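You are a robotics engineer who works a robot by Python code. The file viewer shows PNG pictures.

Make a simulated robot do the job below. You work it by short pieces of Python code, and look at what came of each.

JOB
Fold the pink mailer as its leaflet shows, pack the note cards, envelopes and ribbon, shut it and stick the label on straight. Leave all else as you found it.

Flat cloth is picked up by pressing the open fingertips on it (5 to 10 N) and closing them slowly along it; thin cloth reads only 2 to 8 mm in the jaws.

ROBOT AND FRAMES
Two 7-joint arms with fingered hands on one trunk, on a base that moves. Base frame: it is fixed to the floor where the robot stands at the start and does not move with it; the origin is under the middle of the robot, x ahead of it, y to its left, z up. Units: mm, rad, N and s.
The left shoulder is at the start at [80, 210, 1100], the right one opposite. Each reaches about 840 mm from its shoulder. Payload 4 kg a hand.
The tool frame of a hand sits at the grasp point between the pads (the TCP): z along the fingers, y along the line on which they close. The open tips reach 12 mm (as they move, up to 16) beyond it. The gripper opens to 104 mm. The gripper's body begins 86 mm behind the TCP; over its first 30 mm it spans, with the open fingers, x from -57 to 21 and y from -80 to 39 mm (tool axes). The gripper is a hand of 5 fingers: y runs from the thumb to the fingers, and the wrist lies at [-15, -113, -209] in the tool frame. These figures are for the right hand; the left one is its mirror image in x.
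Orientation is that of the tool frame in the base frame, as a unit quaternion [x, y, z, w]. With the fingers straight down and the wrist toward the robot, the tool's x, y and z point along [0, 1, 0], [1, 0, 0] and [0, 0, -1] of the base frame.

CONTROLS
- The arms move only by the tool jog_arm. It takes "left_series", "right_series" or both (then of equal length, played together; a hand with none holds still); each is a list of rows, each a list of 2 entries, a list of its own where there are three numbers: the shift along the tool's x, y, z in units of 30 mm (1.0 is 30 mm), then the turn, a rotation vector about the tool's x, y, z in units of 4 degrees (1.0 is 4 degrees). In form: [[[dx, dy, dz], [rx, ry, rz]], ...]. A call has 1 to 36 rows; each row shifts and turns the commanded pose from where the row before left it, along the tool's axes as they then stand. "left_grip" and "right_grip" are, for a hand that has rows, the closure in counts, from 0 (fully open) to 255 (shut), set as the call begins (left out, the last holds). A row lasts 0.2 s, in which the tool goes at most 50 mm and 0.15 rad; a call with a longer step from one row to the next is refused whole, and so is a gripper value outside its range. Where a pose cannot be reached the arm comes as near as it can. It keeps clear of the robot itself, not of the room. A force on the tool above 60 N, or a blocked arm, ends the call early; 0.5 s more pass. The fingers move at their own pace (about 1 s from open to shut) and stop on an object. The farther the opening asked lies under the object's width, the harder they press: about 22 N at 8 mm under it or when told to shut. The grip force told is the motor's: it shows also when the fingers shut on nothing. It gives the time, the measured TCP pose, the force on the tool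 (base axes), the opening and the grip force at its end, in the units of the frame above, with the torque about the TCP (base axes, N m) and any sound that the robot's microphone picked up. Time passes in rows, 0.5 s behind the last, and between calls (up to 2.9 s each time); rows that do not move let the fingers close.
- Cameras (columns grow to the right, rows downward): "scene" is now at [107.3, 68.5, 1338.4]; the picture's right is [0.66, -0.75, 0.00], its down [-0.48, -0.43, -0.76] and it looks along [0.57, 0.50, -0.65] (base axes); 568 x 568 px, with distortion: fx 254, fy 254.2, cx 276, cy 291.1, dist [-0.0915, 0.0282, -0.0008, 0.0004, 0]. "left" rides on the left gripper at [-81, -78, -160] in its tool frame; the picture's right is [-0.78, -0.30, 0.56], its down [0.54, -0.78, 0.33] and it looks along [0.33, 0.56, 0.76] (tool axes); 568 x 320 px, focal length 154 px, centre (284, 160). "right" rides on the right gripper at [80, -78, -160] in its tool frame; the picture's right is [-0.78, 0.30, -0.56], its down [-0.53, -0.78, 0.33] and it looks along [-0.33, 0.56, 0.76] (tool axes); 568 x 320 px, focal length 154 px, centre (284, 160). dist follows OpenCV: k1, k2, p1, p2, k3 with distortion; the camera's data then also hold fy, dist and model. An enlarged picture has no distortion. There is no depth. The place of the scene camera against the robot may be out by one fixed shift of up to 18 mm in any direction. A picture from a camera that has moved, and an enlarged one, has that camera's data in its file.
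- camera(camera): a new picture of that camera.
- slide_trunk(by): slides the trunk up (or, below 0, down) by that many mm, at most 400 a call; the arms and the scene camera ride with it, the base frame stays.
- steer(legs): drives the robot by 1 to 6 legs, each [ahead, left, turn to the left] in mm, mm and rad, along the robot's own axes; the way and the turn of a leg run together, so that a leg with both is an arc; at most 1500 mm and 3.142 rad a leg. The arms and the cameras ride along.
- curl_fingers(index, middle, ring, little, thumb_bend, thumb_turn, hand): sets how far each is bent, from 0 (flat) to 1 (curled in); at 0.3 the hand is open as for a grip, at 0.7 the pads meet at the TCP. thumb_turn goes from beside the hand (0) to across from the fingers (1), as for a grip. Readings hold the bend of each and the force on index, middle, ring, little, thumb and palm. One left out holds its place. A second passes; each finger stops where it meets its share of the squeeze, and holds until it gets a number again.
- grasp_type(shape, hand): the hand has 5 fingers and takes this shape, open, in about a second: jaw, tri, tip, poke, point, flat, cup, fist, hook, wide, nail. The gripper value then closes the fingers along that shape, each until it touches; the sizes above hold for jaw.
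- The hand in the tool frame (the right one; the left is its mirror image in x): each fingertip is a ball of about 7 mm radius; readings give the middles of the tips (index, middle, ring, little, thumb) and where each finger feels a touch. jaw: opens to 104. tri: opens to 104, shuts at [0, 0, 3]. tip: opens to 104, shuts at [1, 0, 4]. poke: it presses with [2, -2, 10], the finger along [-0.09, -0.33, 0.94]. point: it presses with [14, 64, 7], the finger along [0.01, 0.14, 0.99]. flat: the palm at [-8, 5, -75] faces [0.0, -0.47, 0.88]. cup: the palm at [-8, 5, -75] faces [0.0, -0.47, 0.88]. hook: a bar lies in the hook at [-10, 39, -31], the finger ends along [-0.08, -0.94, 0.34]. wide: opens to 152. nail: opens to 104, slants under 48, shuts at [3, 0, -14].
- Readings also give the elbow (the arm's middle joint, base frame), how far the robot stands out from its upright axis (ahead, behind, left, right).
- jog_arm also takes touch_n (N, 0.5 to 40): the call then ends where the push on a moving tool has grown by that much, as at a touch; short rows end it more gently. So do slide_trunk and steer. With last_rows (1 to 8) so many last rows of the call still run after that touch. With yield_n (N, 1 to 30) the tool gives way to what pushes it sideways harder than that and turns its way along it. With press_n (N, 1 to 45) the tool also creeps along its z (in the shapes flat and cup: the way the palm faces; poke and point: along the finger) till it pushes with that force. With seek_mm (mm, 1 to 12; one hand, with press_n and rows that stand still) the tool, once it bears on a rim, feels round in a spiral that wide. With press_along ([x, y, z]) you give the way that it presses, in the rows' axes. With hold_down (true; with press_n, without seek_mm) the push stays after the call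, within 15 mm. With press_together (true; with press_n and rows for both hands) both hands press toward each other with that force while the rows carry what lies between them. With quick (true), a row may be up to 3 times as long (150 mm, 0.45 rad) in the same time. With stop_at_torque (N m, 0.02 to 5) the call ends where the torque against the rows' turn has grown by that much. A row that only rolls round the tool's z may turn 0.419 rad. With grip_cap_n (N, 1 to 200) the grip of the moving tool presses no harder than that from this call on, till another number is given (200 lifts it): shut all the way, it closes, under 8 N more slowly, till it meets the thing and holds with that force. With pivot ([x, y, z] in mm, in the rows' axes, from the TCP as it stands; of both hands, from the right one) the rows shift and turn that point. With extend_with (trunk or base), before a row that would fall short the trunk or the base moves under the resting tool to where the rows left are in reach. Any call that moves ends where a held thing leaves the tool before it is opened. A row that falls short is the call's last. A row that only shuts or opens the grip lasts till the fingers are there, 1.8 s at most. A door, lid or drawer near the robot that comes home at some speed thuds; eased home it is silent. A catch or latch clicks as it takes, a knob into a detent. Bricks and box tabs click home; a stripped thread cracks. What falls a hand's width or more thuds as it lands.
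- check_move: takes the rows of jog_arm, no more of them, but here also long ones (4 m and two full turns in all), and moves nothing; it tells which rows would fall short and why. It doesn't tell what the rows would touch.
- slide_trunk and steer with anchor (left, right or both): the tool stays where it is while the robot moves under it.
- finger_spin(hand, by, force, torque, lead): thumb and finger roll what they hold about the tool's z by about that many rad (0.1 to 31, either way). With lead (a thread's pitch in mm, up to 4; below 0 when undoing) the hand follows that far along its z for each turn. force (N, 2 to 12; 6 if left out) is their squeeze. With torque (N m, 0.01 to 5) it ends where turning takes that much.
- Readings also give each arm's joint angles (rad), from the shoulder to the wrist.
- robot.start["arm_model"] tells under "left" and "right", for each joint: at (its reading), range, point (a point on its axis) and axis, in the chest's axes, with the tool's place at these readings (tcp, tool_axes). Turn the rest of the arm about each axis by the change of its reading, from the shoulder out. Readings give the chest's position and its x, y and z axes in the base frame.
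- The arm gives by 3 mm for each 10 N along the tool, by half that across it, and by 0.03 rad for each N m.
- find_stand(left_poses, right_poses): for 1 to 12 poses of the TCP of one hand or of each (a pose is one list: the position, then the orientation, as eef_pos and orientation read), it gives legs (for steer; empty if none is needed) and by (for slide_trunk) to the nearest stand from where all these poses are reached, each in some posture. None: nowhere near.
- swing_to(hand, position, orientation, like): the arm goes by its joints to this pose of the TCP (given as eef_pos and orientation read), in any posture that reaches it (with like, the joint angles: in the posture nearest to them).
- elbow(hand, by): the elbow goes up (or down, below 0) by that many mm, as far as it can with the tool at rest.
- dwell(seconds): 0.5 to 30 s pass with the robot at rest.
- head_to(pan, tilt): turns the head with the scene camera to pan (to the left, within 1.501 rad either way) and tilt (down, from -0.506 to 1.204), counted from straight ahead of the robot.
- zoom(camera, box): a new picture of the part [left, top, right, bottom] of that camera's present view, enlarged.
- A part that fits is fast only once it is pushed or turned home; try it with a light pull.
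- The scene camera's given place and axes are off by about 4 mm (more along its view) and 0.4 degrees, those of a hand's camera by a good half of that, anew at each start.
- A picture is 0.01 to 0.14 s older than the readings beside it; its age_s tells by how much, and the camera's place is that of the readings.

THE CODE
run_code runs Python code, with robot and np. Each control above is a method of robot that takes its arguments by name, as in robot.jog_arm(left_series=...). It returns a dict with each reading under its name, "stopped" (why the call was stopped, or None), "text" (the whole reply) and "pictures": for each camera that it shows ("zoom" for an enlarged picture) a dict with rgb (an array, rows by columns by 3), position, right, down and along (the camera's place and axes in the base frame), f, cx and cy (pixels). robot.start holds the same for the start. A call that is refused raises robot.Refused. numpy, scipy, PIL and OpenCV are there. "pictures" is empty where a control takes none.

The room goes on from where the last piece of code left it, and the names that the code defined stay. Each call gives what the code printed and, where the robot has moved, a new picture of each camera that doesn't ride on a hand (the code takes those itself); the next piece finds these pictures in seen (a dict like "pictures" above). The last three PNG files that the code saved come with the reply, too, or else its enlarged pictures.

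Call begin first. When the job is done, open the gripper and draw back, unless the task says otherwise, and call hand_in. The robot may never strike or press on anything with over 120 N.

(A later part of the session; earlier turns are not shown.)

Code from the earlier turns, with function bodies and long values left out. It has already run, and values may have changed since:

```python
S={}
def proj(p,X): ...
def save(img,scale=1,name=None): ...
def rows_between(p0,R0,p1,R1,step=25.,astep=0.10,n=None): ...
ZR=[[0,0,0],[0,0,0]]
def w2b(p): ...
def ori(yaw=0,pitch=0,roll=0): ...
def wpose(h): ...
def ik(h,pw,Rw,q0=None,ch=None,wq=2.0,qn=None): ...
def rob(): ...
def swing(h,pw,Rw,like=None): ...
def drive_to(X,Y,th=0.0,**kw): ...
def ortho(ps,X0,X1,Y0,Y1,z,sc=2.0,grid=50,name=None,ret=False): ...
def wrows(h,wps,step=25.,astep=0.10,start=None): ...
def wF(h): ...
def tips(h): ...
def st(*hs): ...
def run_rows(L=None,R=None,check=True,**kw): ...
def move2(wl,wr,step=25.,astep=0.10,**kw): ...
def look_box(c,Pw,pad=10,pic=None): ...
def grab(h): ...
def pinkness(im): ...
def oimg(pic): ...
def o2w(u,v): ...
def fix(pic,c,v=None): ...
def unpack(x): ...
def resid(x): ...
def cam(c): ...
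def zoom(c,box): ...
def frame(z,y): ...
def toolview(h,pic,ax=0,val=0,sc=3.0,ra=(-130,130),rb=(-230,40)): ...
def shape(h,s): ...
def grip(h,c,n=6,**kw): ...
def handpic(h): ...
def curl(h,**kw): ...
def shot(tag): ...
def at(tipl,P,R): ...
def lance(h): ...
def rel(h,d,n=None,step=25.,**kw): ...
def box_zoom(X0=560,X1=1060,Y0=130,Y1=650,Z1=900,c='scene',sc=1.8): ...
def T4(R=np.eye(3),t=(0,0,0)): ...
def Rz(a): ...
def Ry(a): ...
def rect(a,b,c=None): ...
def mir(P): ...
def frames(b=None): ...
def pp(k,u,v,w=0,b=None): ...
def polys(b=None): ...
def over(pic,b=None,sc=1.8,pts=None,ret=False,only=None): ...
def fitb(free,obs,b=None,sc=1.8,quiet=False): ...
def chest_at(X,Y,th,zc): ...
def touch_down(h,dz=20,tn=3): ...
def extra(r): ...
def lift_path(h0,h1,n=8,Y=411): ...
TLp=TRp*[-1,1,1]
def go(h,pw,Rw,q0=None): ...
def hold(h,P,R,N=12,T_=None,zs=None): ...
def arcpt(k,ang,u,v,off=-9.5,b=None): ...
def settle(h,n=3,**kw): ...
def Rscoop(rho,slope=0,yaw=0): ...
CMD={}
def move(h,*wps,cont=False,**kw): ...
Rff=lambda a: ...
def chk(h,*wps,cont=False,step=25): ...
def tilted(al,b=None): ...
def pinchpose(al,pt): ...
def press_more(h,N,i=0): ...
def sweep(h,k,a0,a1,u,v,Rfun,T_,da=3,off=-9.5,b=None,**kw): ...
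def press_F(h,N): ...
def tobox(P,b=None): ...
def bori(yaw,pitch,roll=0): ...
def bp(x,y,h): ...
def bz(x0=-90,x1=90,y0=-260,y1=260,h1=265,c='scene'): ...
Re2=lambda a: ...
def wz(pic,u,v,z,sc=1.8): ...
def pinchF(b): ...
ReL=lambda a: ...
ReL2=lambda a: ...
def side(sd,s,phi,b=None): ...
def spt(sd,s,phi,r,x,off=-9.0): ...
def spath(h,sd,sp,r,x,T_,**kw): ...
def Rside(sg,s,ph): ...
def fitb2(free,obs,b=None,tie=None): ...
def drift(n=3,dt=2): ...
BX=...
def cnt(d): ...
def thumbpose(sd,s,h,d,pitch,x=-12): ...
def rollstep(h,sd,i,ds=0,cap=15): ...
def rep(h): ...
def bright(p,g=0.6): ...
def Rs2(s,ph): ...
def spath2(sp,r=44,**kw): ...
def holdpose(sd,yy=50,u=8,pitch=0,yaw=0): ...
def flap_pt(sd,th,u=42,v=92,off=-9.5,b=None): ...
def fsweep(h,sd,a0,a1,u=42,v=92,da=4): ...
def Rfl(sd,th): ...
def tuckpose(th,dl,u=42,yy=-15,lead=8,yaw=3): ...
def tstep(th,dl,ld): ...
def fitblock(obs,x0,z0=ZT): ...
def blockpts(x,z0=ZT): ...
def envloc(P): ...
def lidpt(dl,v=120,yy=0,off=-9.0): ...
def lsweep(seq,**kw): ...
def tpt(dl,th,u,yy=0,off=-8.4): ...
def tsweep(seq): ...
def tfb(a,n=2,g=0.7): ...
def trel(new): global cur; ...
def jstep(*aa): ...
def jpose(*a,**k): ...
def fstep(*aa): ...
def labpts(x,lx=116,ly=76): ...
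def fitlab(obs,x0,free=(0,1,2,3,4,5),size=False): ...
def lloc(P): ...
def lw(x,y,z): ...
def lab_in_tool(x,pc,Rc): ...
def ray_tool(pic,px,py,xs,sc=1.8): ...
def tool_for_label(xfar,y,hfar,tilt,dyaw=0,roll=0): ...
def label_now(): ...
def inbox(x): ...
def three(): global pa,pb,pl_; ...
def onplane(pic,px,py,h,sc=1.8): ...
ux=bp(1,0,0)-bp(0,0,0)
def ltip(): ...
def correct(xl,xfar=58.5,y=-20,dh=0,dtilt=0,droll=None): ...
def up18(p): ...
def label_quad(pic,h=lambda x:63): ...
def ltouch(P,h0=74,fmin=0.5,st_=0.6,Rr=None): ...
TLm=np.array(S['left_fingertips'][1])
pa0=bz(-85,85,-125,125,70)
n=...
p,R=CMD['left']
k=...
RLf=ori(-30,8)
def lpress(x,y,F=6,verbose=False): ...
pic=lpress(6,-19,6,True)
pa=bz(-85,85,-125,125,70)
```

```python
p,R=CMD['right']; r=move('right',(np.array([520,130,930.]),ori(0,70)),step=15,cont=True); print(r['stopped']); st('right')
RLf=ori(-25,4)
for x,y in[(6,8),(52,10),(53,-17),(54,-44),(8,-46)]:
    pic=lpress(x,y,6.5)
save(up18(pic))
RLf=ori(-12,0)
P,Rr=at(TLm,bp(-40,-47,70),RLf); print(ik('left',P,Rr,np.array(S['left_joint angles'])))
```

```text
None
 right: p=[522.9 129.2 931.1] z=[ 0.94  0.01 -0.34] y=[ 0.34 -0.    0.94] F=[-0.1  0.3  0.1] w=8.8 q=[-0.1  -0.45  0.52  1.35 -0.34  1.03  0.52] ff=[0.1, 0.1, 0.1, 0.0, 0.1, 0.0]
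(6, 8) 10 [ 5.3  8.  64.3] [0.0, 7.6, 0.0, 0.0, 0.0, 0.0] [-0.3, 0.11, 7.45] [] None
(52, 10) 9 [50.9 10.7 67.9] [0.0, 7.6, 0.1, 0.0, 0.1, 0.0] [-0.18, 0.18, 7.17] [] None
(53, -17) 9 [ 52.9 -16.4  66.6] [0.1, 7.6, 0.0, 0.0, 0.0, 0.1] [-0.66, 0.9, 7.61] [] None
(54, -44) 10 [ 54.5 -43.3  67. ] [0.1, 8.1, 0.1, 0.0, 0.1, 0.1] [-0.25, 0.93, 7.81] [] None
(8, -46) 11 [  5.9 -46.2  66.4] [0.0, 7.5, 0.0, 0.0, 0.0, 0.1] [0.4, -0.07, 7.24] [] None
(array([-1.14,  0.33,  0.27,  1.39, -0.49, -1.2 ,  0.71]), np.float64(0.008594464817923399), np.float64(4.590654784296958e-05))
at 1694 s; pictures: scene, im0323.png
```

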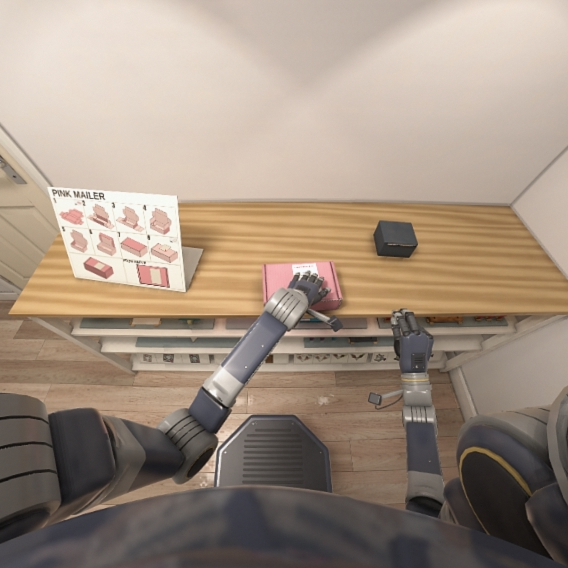

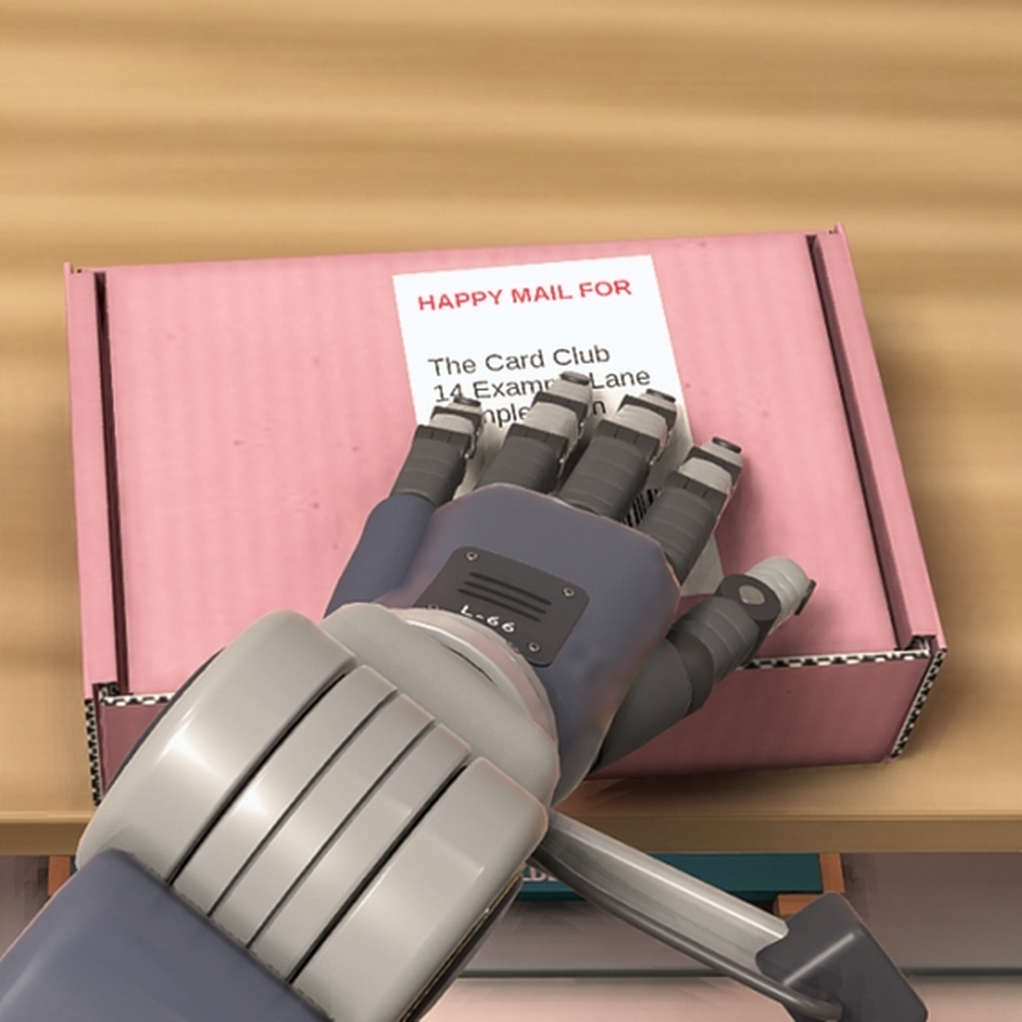

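```python
RLf=ori(-15,2)
for x,y in[(-40,-47),(-41,-20),(-42,6)]:
    pic=lpress(x,y,6.0)
save(up18(pic))
move('left',at(TLm,bp(-40,30,110),RLf),at(TLm,bp(-20,150,150),ori(-25,15)),step=12,cont=True)
pa=bz(-85,85,-125,125,70); save(up18(pa))
q,cs=label_quad(pa); print([onplane(pa,*(c+.5)*1.8,62) for c in q])
```

```text
(-40, -47) 12 [-42.5 -46.5  64.5] [0.1, 7.6, 0.0, 0.1, 0.1, 0.1] [-0.01, 0.68, 7.58] [] None
(-41, -20) 10 [-42.5 -19.7  65.4] [0.0, 6.9, 0.0, 0.0, 0.0, 0.0] [0.09, 0.63, 6.76] [] None
(-42, 6) 10 [-43.    6.6  64.8] [0.0, 6.5, 0.0, 0.1, 0.0, 0.0] [-0.26, -0.1, 6.34] [] None
[array([ 66.1, -55.3,  62. ]), array([62.8, 19.7, 62. ]), array([-53.3,  15.8,  62. ]), array([-49.5, -59. ,  62. ])]
at 1731 s; pictures: scene, im0324.png, im0325.png
```

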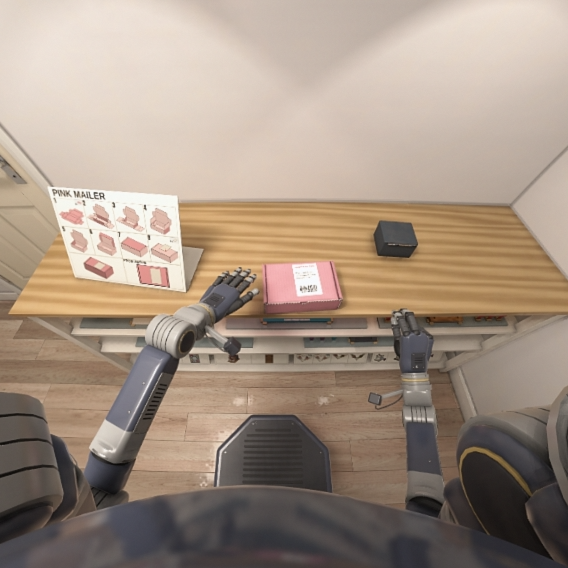

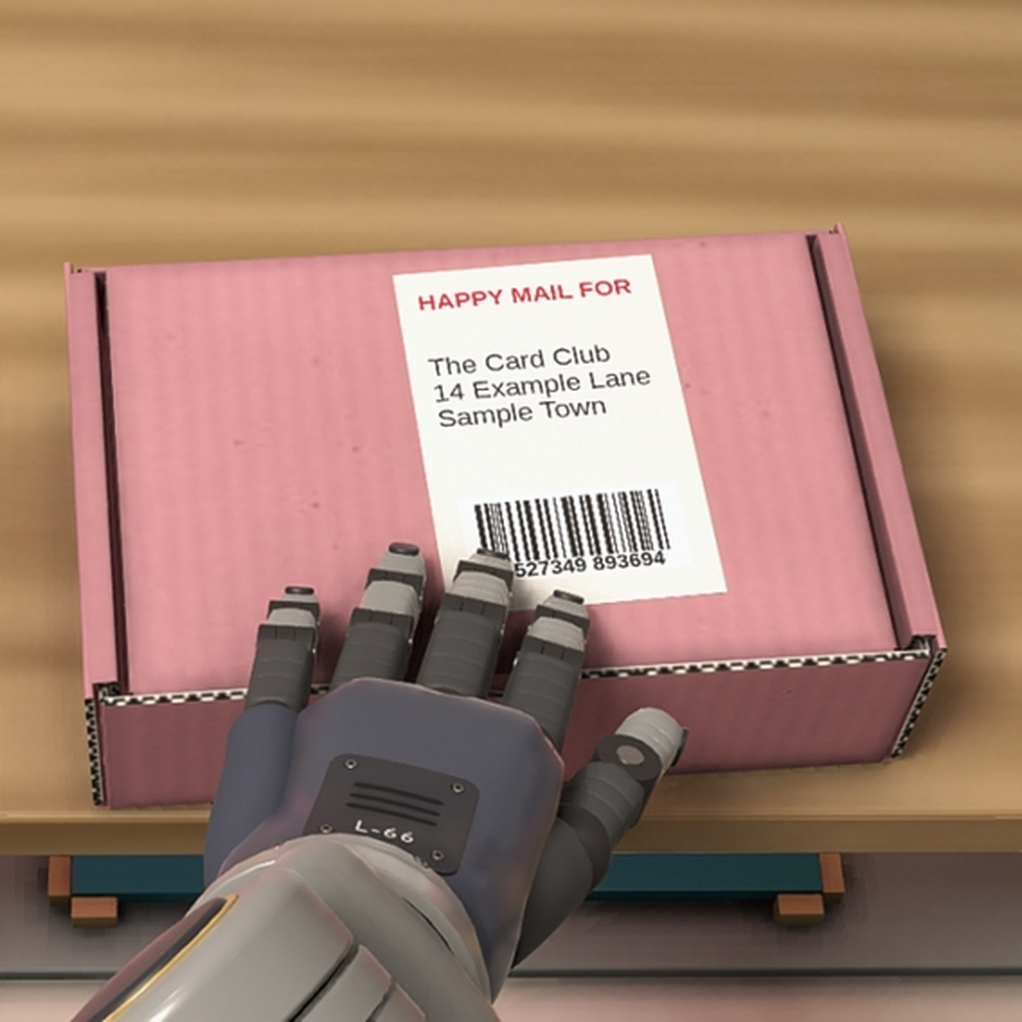

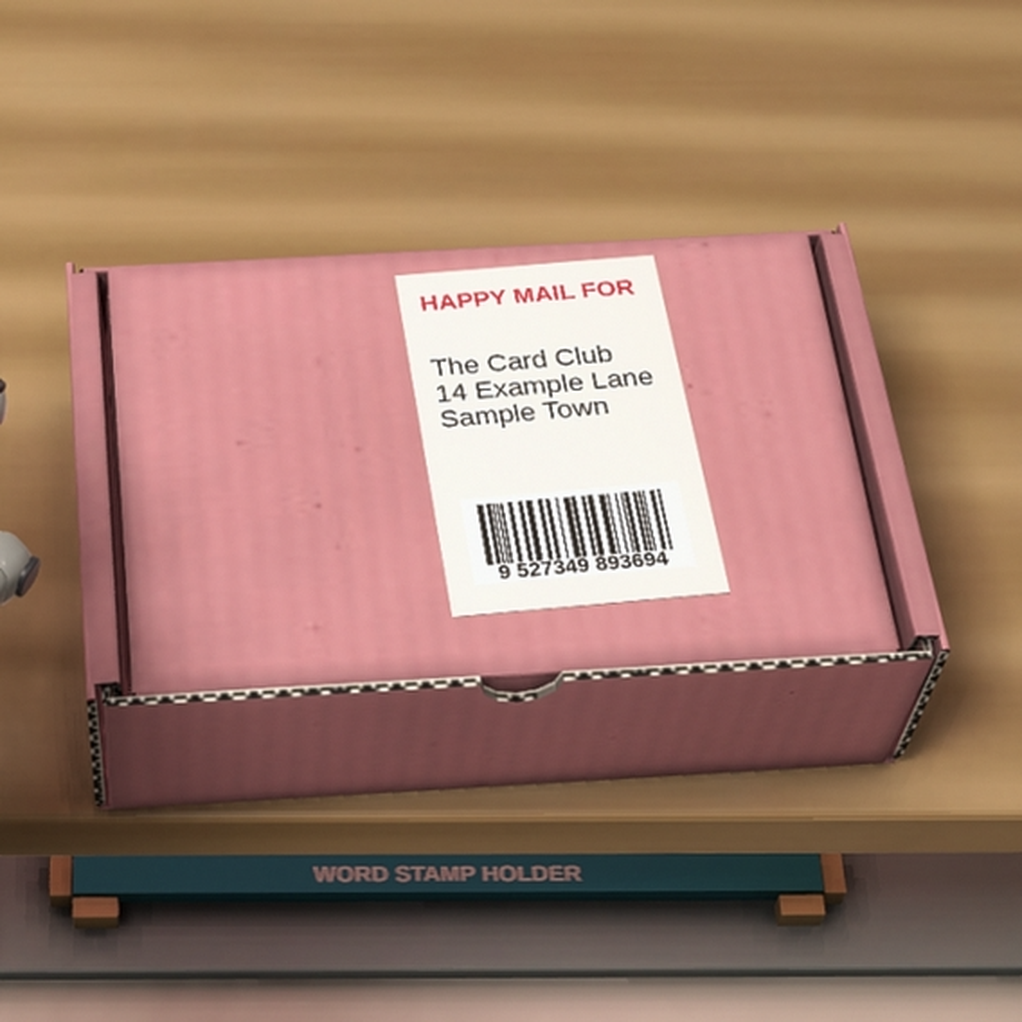

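```python
RLf=ori(-15,4)
move('left',at(TLm,bp(-42,30,110),RLf),step=12,cont=True)
dn=RLf.inv().apply([0,0,-1.])
for y in(-20,5,-45):
    move('left',at(TLm,bp(-42,y,84),RLf),at(TLm,bp(-42,y,66),RLf),step=8,cont=True)
    r=run_rows(L=[ZR]*8,check=False,press_n=9,press_along=[float(v) for v in dn]); print(r['stopped'],S['left_finger forces'],wF('left').round(1),r.get('sound'))
    p,R=wpose('left'); d=bp(52,y+3,66)-bp(-42,y,64)
    rows=rows_between(p,R,p+d,R,n=24)
    r=run_rows(L=rows+[ZR]*3,check=False,press_n=9,press_along=[float(v) for v in dn]); print('  ',r['stopped'],tobox(tips('left')[1]).round(1),S['left_finger forces'],S['left_mean force'],r.get('sound'))
    p,R=wpose('left'); move('left',(p+[0,0,32],RLf),step=6)
move('left',at(TLm,bp(0,40,115),RLf),at(TLm,bp(-20,165,150),ori(-25,15)),step=12,cont=True)
pa=bz(-85,85,-125,125,70); save(up18(pa))
q,cs=label_quad(pa); print([onplane(pa,*(c+.5)*1.8,62) for c in q])
```

```text
None [0.3, 6.8, 0.1, 0.0, 0.1, 0.1] [-1.9 -0.1  7. ] None
   None [ 50.7 -19.2  67.3] [0.0, 8.9, 0.0, 0.0, 0.0, 0.0] [-2.77, -1.07, 8.85] None
None [0.0, 4.8, 6.6, 0.0, 0.1, 0.0] [-1.  -1.1  7.6] None
   None [54.9 11.4 59.8] [0.0, 4.6, 7.2, 0.1, 0.0, 0.1] [-3.03, -1.58, 8.87] None
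None [0.0, 0.1, 0.0, 0.0, 0.0, 0.0] [-0.8  0.6  0.1] None
   None [ 49.5 -42.9   2.2] [0.1, 9.1, 0.4, 0.0, 0.0, 0.0] [-3.54, -1.48, 9.64] None
Traceback (most recent call last):
  File "code251", line 13, in <module>
    q,cs=label_quad(pa); print([onplane(pa,*(c+.5)*1.8,62) for c in q])
         ~~~~~~~~~~^^^^
  File "code237", line 12, in label_quad
    mm=ndi.binary_fill_holes(lab==np.bincount(ids).argmax())
                                  ~~~~~~~~~~~~~~~~~~~~~~~^^
ValueError: attempt to get argmax of an empty sequence
at 1778 s; pictures: scene, im0326.png
```

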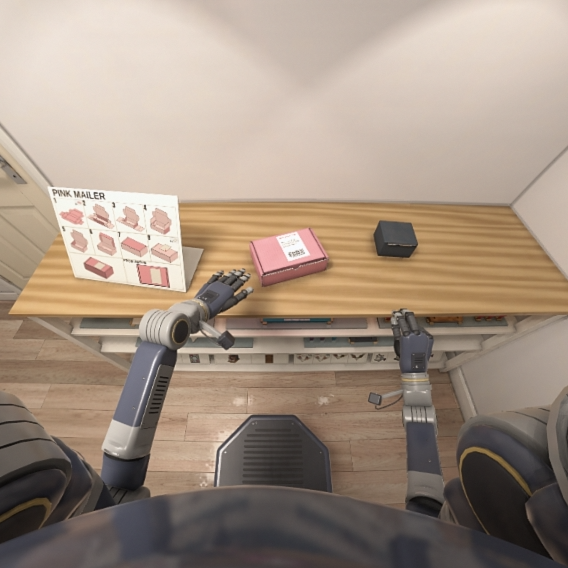

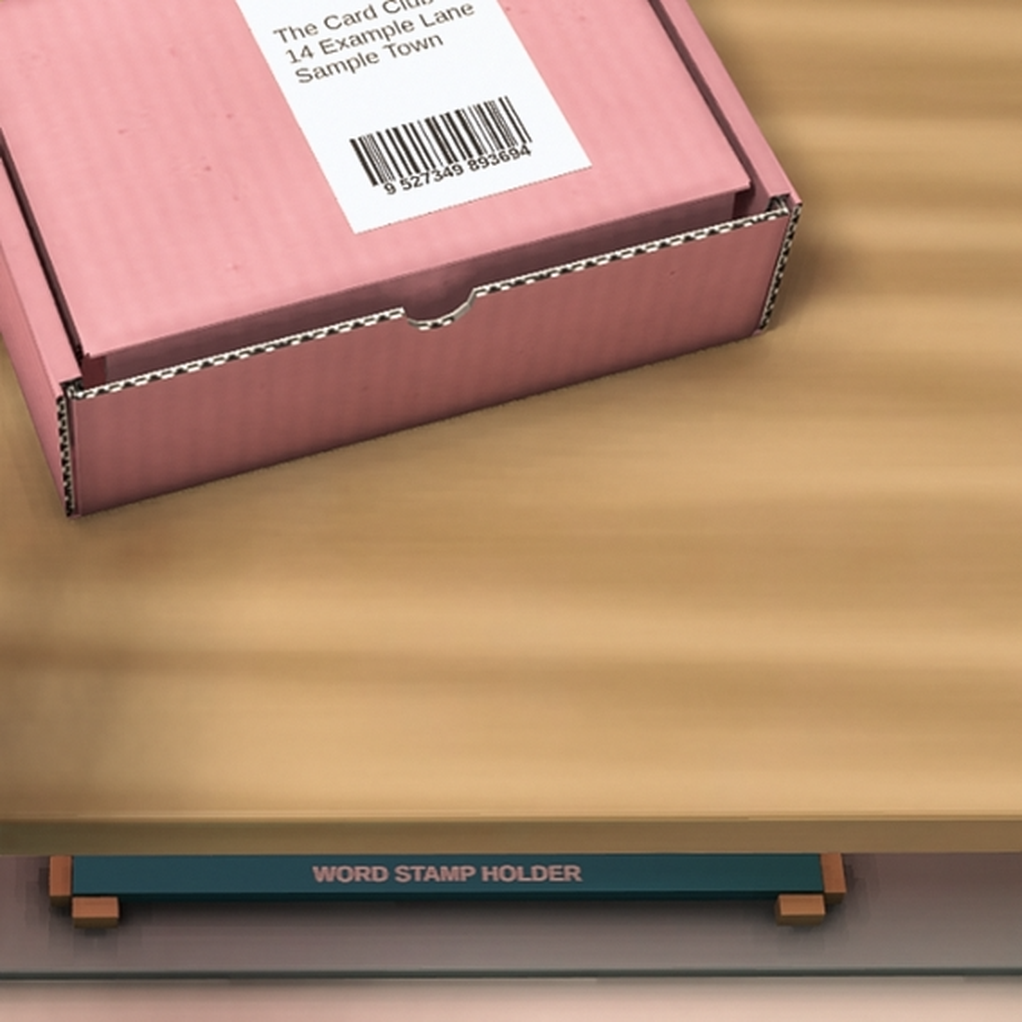

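```python
pa=zoom('scene',[238,205,340,307]); save(up18(pa))
pl_=cam('left'); save(up18(pl_))
pb=cam('right'); save(up18(pb)); st()
```

```text
left: p=[559.4 559.7 924.8] z=[ 0.2  -0.1  -0.98] y=[ 0.89 -0.41  0.22] F=[ 0.1 -0.1  0.2] w=0.0 q=[-0.59 -0.2   0.42  1.97  0.29 -0.94 -0.27] ff=[0.0, 0.0, 0.0, 0.0, 0.1, 0.1]
 right: p=[521.6 129.4 932.1] z=[ 0.94  0.01 -0.34] y=[ 0.34 -0.    0.94] F=[-0.5 -0.3 -0.4] w=8.8 q=[-0.1  -0.45  0.52  1.35 -0.34  1.03  0.52] ff=[0.1, 0.0, 0.1, 0.0, 0.0, 0.0]
at 1778 s; pictures: im0327.png, im0328.png, im0329.png
```

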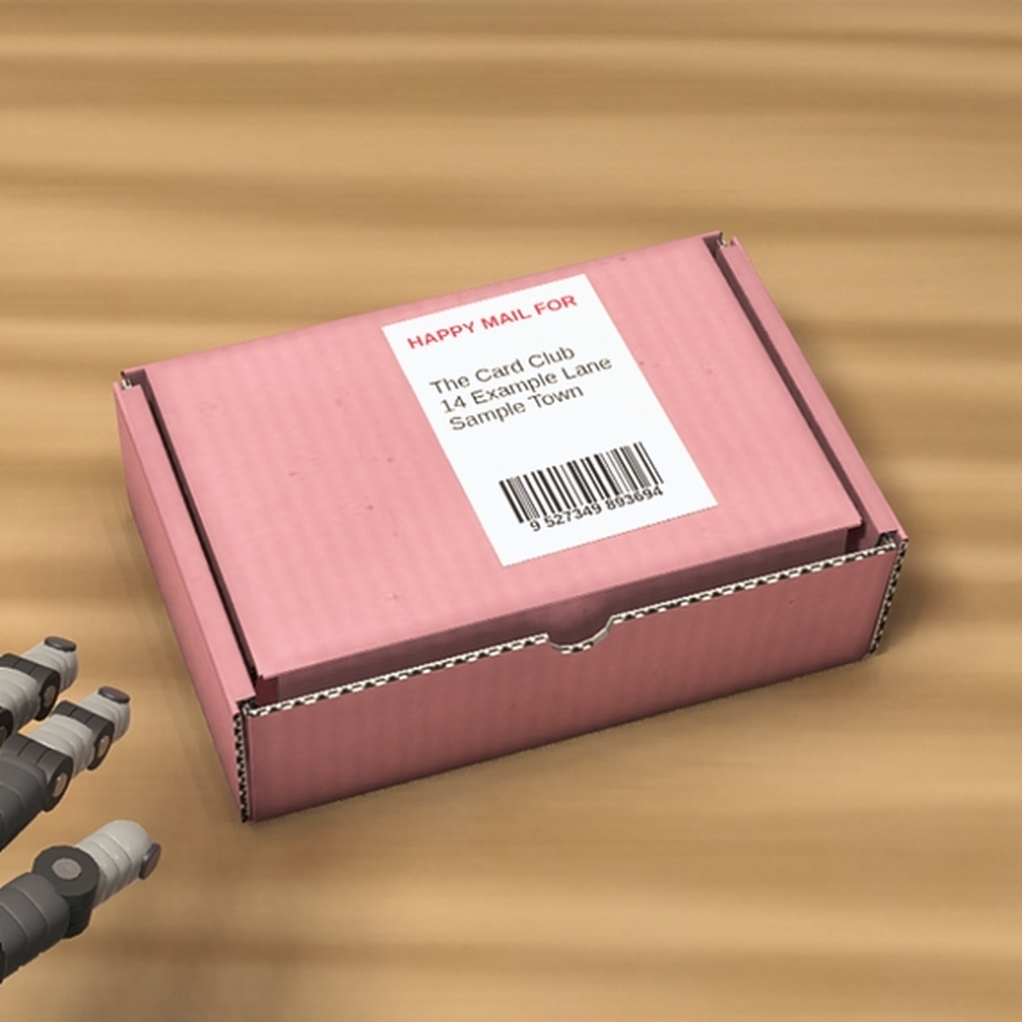

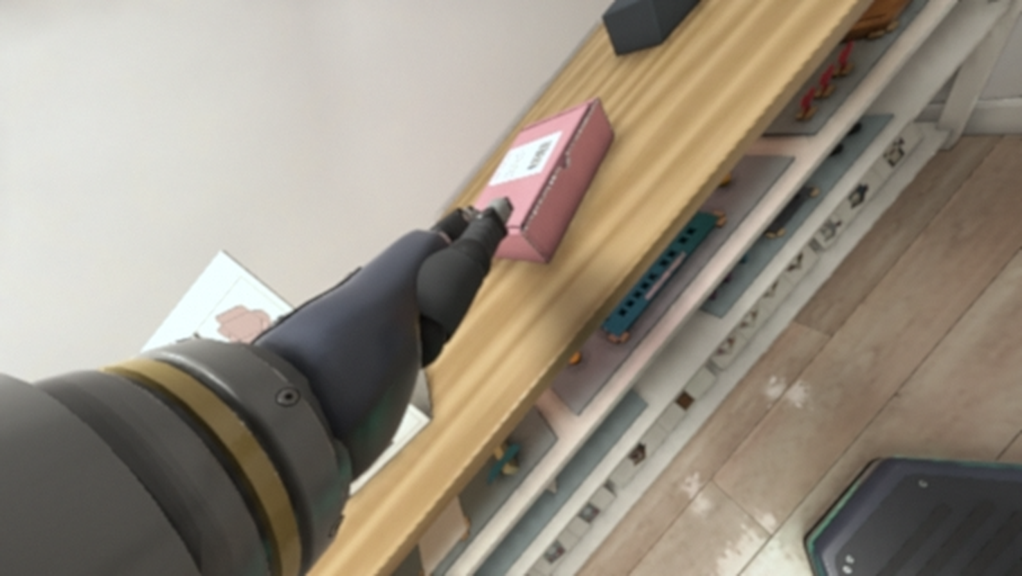

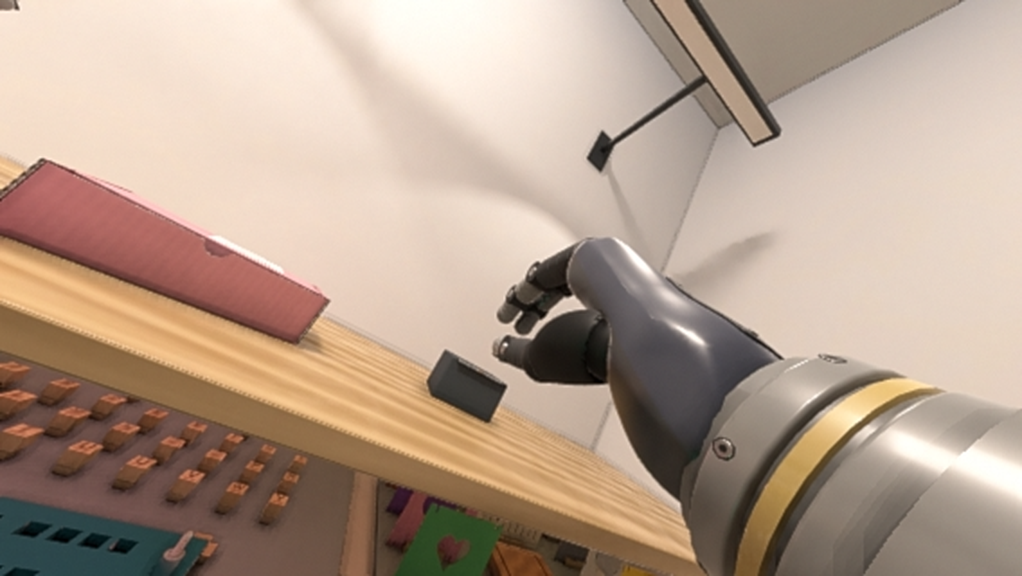

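```python
b0=dict(BX); b0.update(x=800,y=380,yaw=15)
obsF=[(pa,1.8,'front',63,-110.5,247,712),(pa,1.8,'front',63,110.5,893,543),(pa,1.8,'front',0,-110.5,252,822),(pa,1.8,'front',0,110.5,866,657)]
b1=fitb2(['x','y','yaw','front'],obsF,b=b0); BX.update(b1)
for k,u,v in[('lid',140,103),('lid',140,-103),('back',63.5,110.5),('back',63.5,-110.5)]:
    P=pp(k,u,v); print(k,u,v,tobox(P).round(1),((proj(pa,w2b(P))+.5)*1.8).round(0))
for n_,c in[('lid FL',(261,678)),('lid FR',(861,523)),('back L',(121,372)),('back R',(720,232)),('side L back',(113,383)),('side R back',(738,240))]:
    print(n_,[onplane(pa,*c,h) for h in(60,64)])
over(pa,only=['front','lid','back','sL','sR'])
p2=look_box('right',np.array([bp(a,b_,h) for a in(-85,95) for b_ in(-120,120) for h in(0,75)]),pad=4); over(p2,only=['front','lid','back','sR'])
```

```text
{'x': 801.0, 'y': 394.5, 'yaw': 17.6, 'front': 89.4} res [0.5 1.7 2.1 3.6]
lid 140 103 [-66.4 103.   63.8] [[263. 688.]]
lid 140 -103 [ -66.4 -103.    63.8] [[866. 532.]]
back 63.5 110.5 [ 73.6 110.5  63.5] [[125. 381.]]
back 63.5 -110.5 [  73.6 -110.5   63.5] [[724. 240.]]
lid FL [array([-59.6, 101.9,  60. ]), array([-62.5, 102.6,  64. ])]
lid FR [array([ -59.7, -104.9,   60. ]), array([ -62.6, -102.9,   64. ])]
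back L [array([ 81.4, 110.1,  60. ]), array([ 77.6, 110.8,  64. ])]
back R [array([  81.1, -112.3,   60. ]), array([  77.2, -110.3,   64. ])]
side L back [array([ 77.3, 114.1,  60. ]), array([ 73.5, 114.7,  64. ])]
side R back [array([  75.3, -116.9,   60. ]), array([  71.5, -114.8,   64. ])]
at 1778 s; pictures: im0330.png, im0331.png
```

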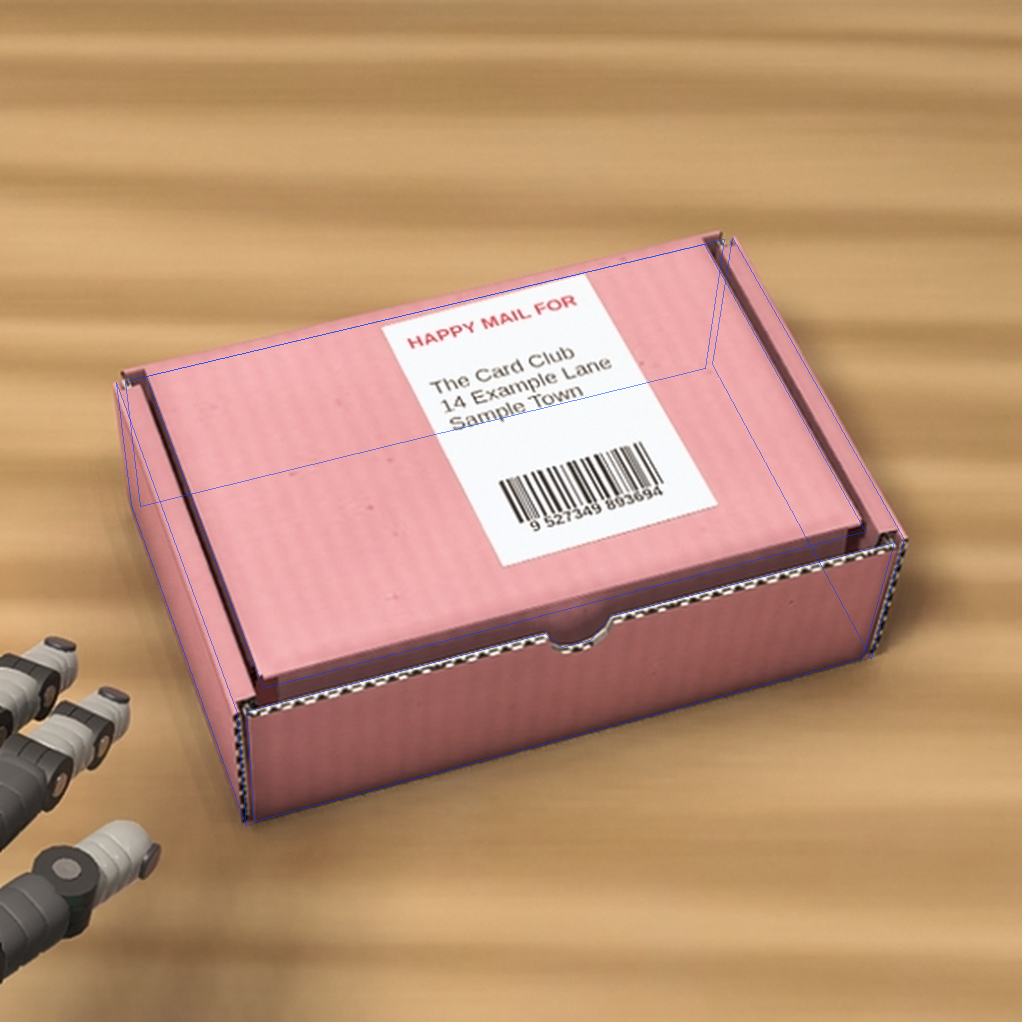

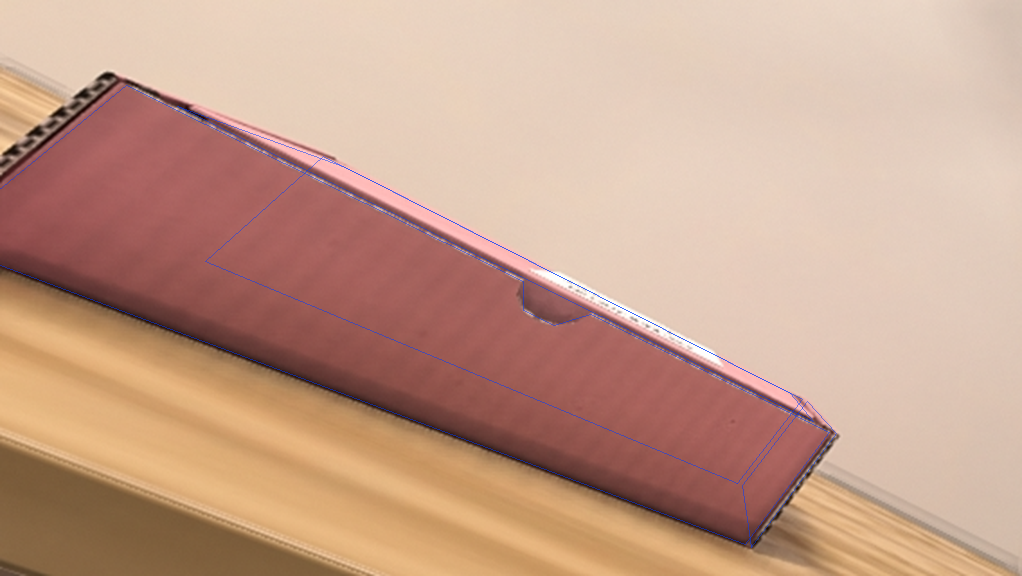

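```python
BX['back']=85; BX['lid']=95
r=shape('left','poke'); CMD['left']=wpose('left')
r=move('left',(np.array([600,520,1010.]),ori(-20,14)),step=15,cont=True)
r=move('right',(np.array([480,130,950.]),ori(5,30)),step=15); r=shape('right','flat'); st()
r=drive_to(245,440,0.0); CMD['left']=wpose('left'); CMD['right']=wpose('right'); st()
print(S['right_fingertips'],S['left_fingertips'])
pa=bz(-90,95,-125,125,70); over(pa,only=['front','lid','back'])
RRf=ori(BX['yaw'],8); RLb=ori(BX['yaw']-30,12)
TRm=np.array(S['right_fingertips'][1])
for h,(P,Rr) in[('right',at(TRm,bp(-85,0,12),RRf)),('left',at(TLp,bp(88,0,52),RLb))]:
    q,e,er=ik(h,P,Rr,np.array(S[h+'_joint angles'])); print(h,P.round(0),np.round(q,2),round(e,1))
```

```text
left: p=[ 601.2  520.5 1011. ] z=[ 0.23 -0.09 -0.97] y=[ 0.91 -0.32  0.24] F=[-0.4  0.3 -0.9] w=0.0 q=[-0.62  0.11  0.36  2.02  0.04 -1.23 -0.08] ff=[0.0, 0.1, 0.0, 0.0, 0.1, 0.0]
 right: p=[480.5 130.4 947.1] z=[ 0.5   0.04 -0.86] y=[0.86 0.08 0.51] F=[-0.4  0.   0.6] w=96.1 q=[-0.74 -1.05  0.69  2.   -0.49  0.05  1.12] ff=[0.0, 0.1, 0.0, 0.1, 0.0, 0.0]
robot (array([245.39, 436.21]), 0.0020000000000000018) None
 left: p=[ 722.   505.1 1011.7] z=[ 0.23 -0.09 -0.97] y=[ 0.91 -0.32  0.24] F=[0.2 1.4 0.3] w=0.0 q=[-0.62  0.11  0.36  2.02  0.04 -1.23 -0.08] ff=[0.0, 0.0, 0.1, 0.0, 0.0, 0.0]
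 right: p=[602.  113.1 948.5] z=[ 0.5   0.04 -0.86] y=[0.86 0.08 0.5 ] F=[-0.1 -0.4  0.6] w=0.1 q=[-0.74 -1.05  0.69  2.   -0.49  0.05  1.12] ff=[0.0, 0.0, 0.1, 0.1, 0.0, 0.0]
[[11.6, 96.5, -25.1], [-11.7, 106.0, -19.4], [-33.3, 97.1, -23.9], [-54.9, 75.0, -36.0], [40.3, 56.1, -47.3]] [[-1.5, 1.5, 3.1], [8.7, -4.1, -47.2], [24.8, -6.6, -55.0], [38.0, -9.6, -61.0], [-6.1, -3.2, -40.4]]
right [619. 349. 801.] [-1.23 -0.43  0.49  1.7  -0.3  -0.64  0.71] 0.0
left [883. 424. 878.] [-0.57  0.57  0.33  0.98 -0.28 -0.68  0.14] 0.0
at 1785 s; pictures: scene, im0332.png
```

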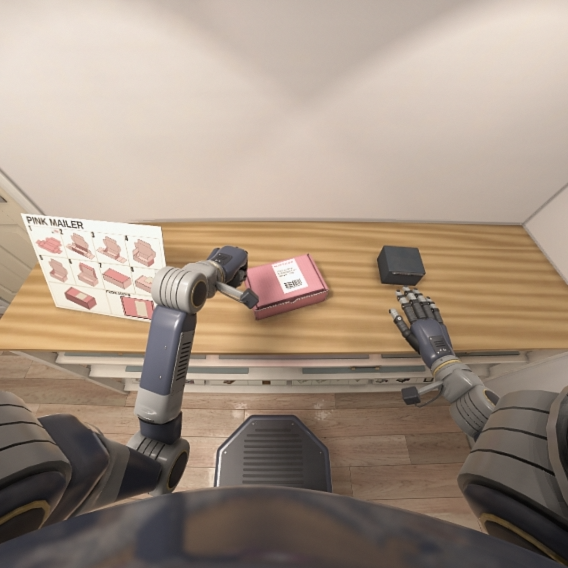

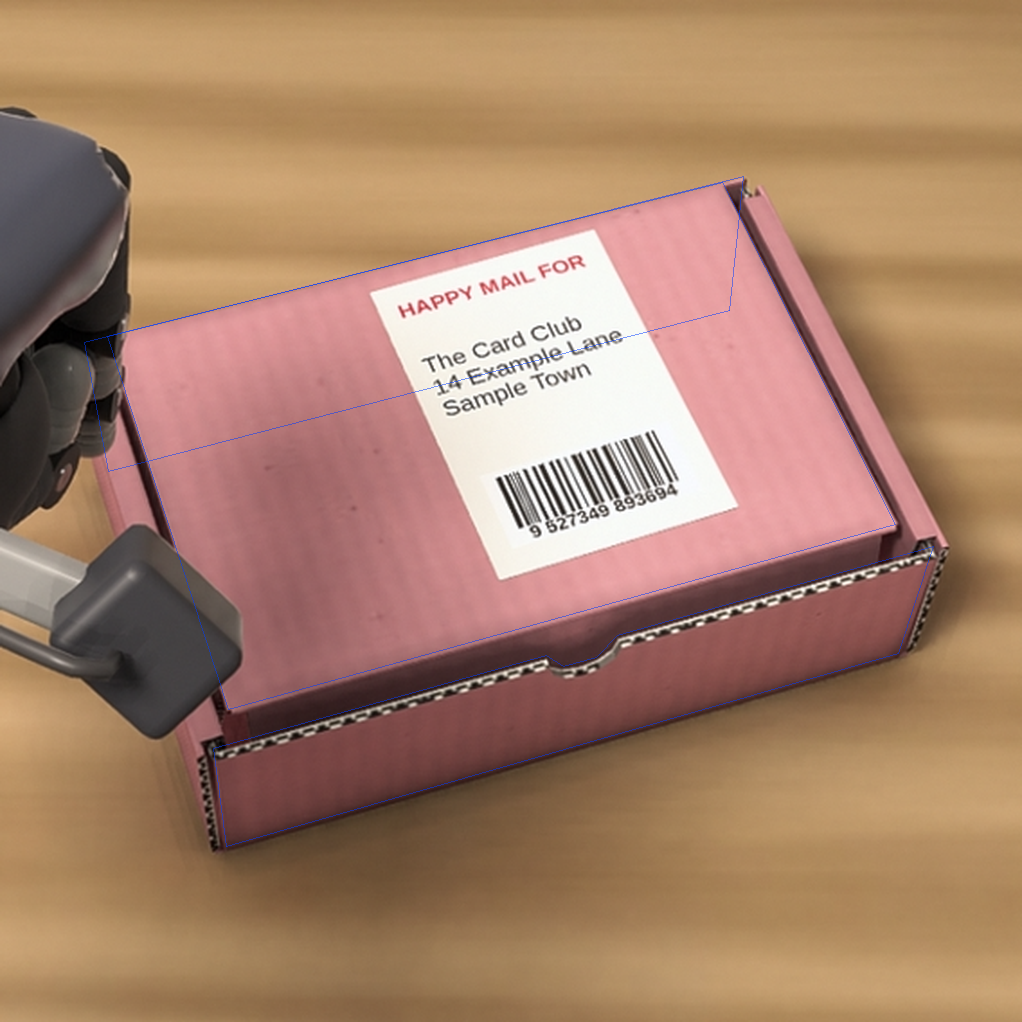

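```python
r=move('left',at(TLp,bp(95,0,150),RLb),at(TLp,bp(95,0,100),RLb),step=15,cont=True); print(r['stopped']); rep('left')
r=move('right',at(TRm,bp(-110,-100,100),ori(BX['yaw'],15)),at(TRm,bp(-105,0,50),RRf),step=15,cont=True); print(r['stopped']); st('right')
r=move('right',at(TRm,bp(-96,0,15),RRf),step=4,cont=True,touch_n=3); print(r['stopped'],[tobox(t).round(1) for t in tips('right')],S['right_finger forces'])
r=move('left',at(TLp,bp(95,0,52),RLb),step=5,cont=True,touch_n=3); print(r['stopped']); rep('left')
ps=cam('scene'); save(up18(ps))
pa=bz(-110,110,-125,125,70); over(pa,only=['front','lid','back'])
```

```text
None
thumb [ 79.8   3.9 141.2] idx [93.8  1.1 99.6] [0.0, 0.0, 0.1, 0.0, 0.0, 0.0] [0.  0.  0.2] w 0.0
None
 right: p=[597.3 344.9 837.9] z=[ 0.13  0.05 -0.99] y=[0.94 0.3  0.14] F=[ 0.6  0.2 -0.7] w=0.1 q=[-1.51 -0.62  0.55  1.88 -0.34 -0.79  1.01] ff=[0.1, 0.1, 0.0, 0.0, 0.1, 0.0]
None [array([-107.3,   24.5,   18.6]), array([-97. ,   1.3,  14.1]), array([-106.4,  -20.4,   17.2]), array([-129.9,  -42.1,   25.9]), array([-150.6,   53. ,   35. ])] [0.0, 0.1, 0.0, 0.1, 0.0, 0.0]
None
thumb [80.   4.7 93.3] idx [94.   1.9 51.7] [0.0, 0.0, 0.0, 0.1, 0.1, 0.0] [0.  0.1 0.2] w 0.0
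at 1798 s; pictures: scene, im0333.png, im0334.png
```

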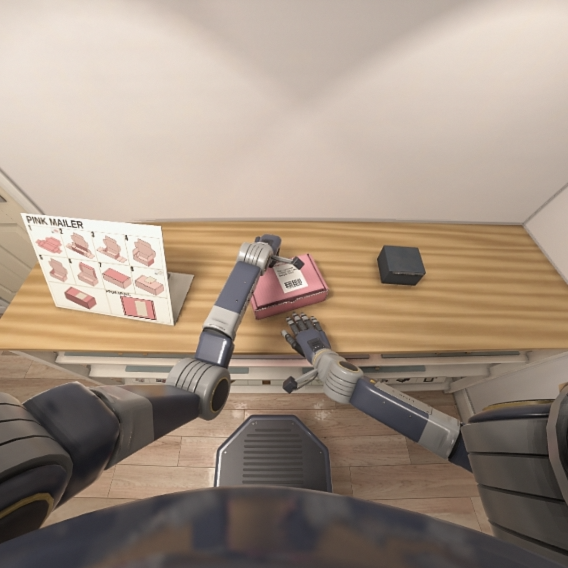

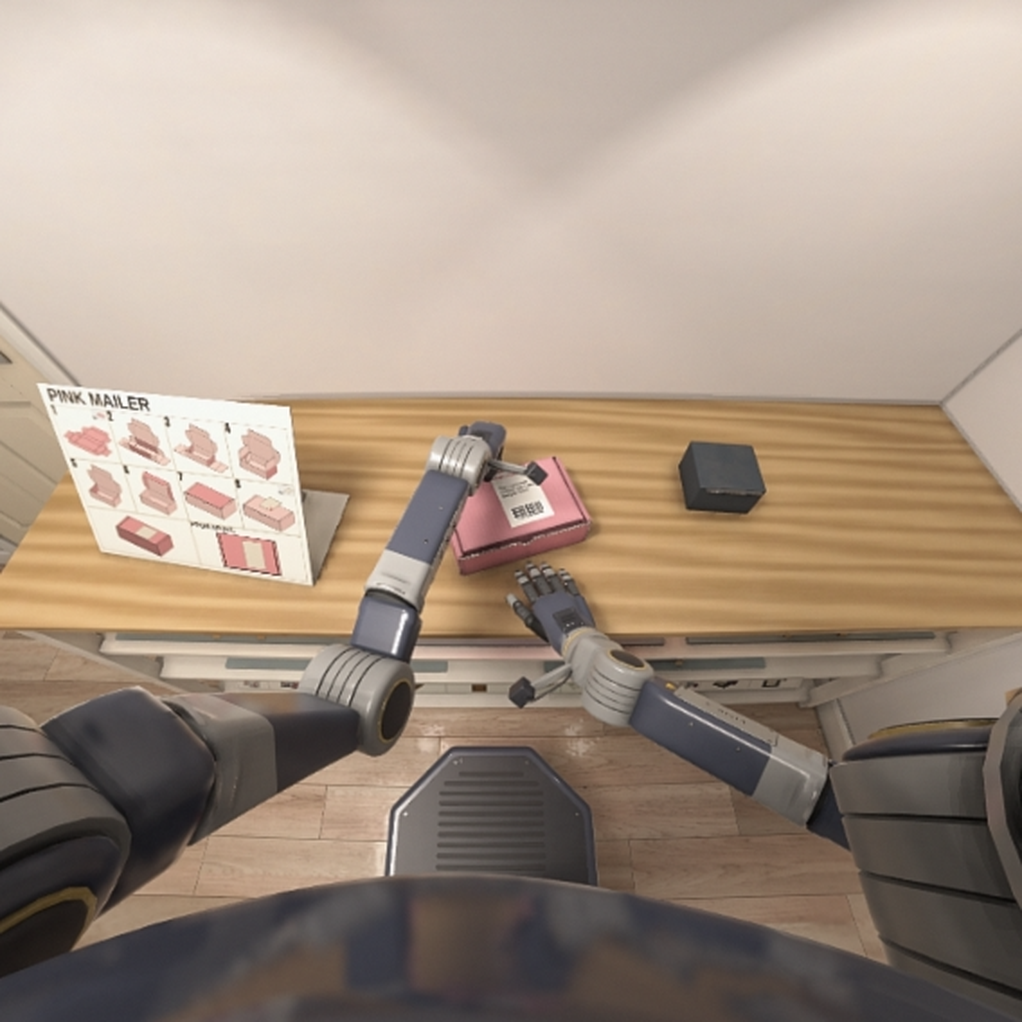

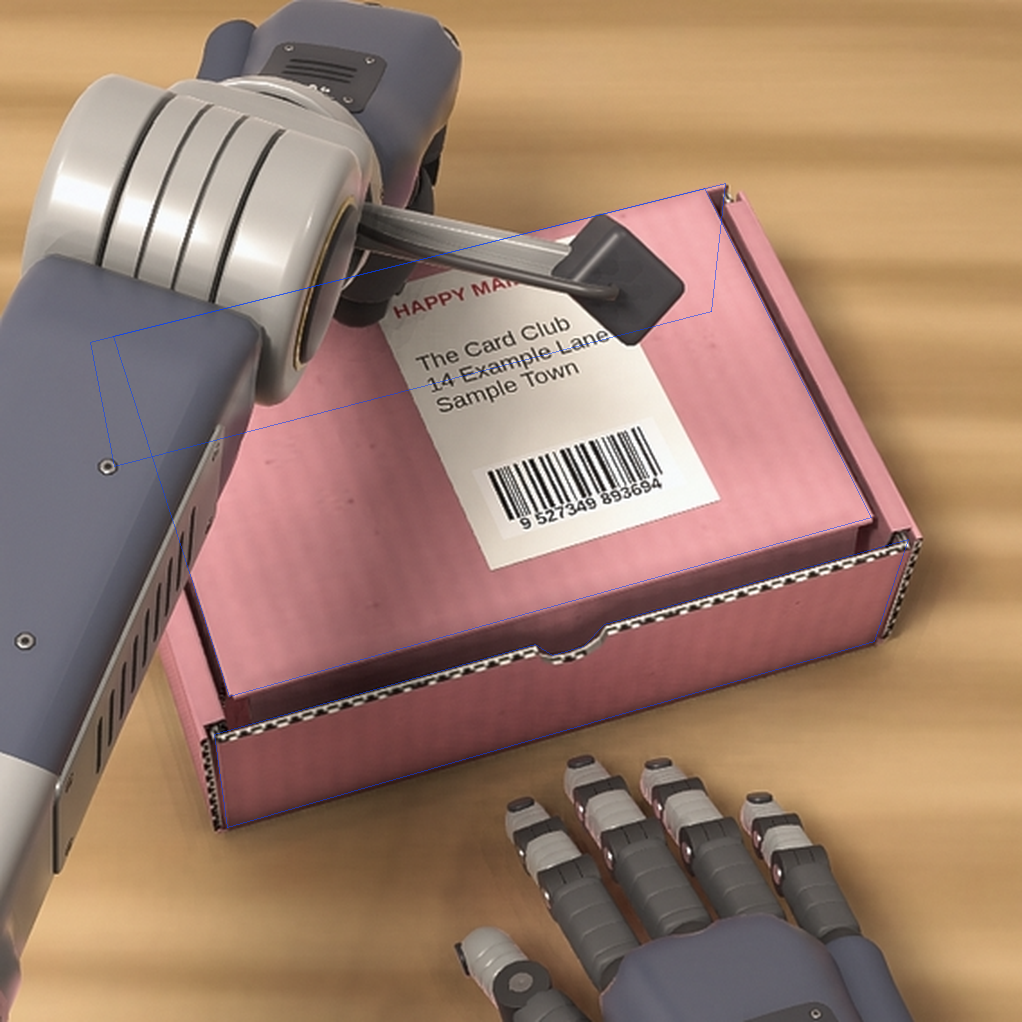

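```python
ux=bp(1,0,0)-bp(0,0,0); uy=bp(0,1,0)-bp(0,0,0)
p,R=CMD['right']; r=move('right',(p+13*ux,R),step=2,cont=True); print(tobox(tips('right')[1]).round(1),S['right_finger forces'])
p,R=CMD['left']; p=p-6*ux; r=move('left',(p,R),step=2,cont=True)
for k in range(14):
    p=p-1.5*ux; r=move('left',(p,R),step=1.5,cont=True)
    fl=S['left_finger forces'][0]; print(k,tobox(tips('left')[0]).round(1),fl,ltip(),'R',tobox(tips('right')[1]).round(1),S['right_finger forces'][:3],r.get('sound'))
    if fl>3.5 or r['stopped']: break
pa=bz(-110,110,-125,125,70); over(pa,only=['front','lid','back'])
```

```text
[-84.2   3.5  13.8] [0.0, 0.0, 0.1, 0.0, 0.0, 0.0]
0 [86.8  1.7 50.5] 0.1 [-1.5  1.5  3.1] R [-84.3   3.1  14.2] [0.0, 0.0, 0.1] None
1 [84.7  0.3 50.8] 0.6 [-1.5  1.5  3.1] R [-84.3   3.1  14.2] [0.0, 0.1, 0.0] None
2 [84.4  2.2 50.8] 0.5 [-1.5  1.5  3.1] R [-84.3   3.1  14.2] [0.0, 0.0, 0.1] None
3 [79.4  1.2 50.8] 1.6 [-3.1 -1.3  3.1] R [-84.4   2.1  13.8] [0.0, 1.4, 0.0] None
4 [79.5 -0.6 51.3] 0.8 [-3.   0.5  3.1] R [-85.    1.9  14.4] [0.0, 0.9, 0.0] None
5 [81.4  0.7 50. ] 2.2 [-2.2  2.4  4.4] R [-84.2   3.6  13.9] [0.0, 1.7, 0.0] None
6 [78.1  0.1 50.9] 2.7 [-2.5  1.1  3.6] R [-84.3   3.6  14.1] [0.0, 2.1, 0.0] None
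7 [76.8  0.8 52.5] 3.2 [-2.5  1.1  3.6] R [-84.1   3.2  12.2] [0.1, 2.7, 0.0] None
8 [74.8 -1.8 50.3] 3.0 [-2.5  1.1  3.6] R [-86.9   2.1  13.8] [0.0, 3.0, 0.0] None
9 [74.5 -1.2 52.7] 3.8 [-2.5  1.1  3.6] R [-87.    2.1  13.8] [0.0, 4.3, 0.1] None
at 1809 s; pictures: scene, im0335.png
```

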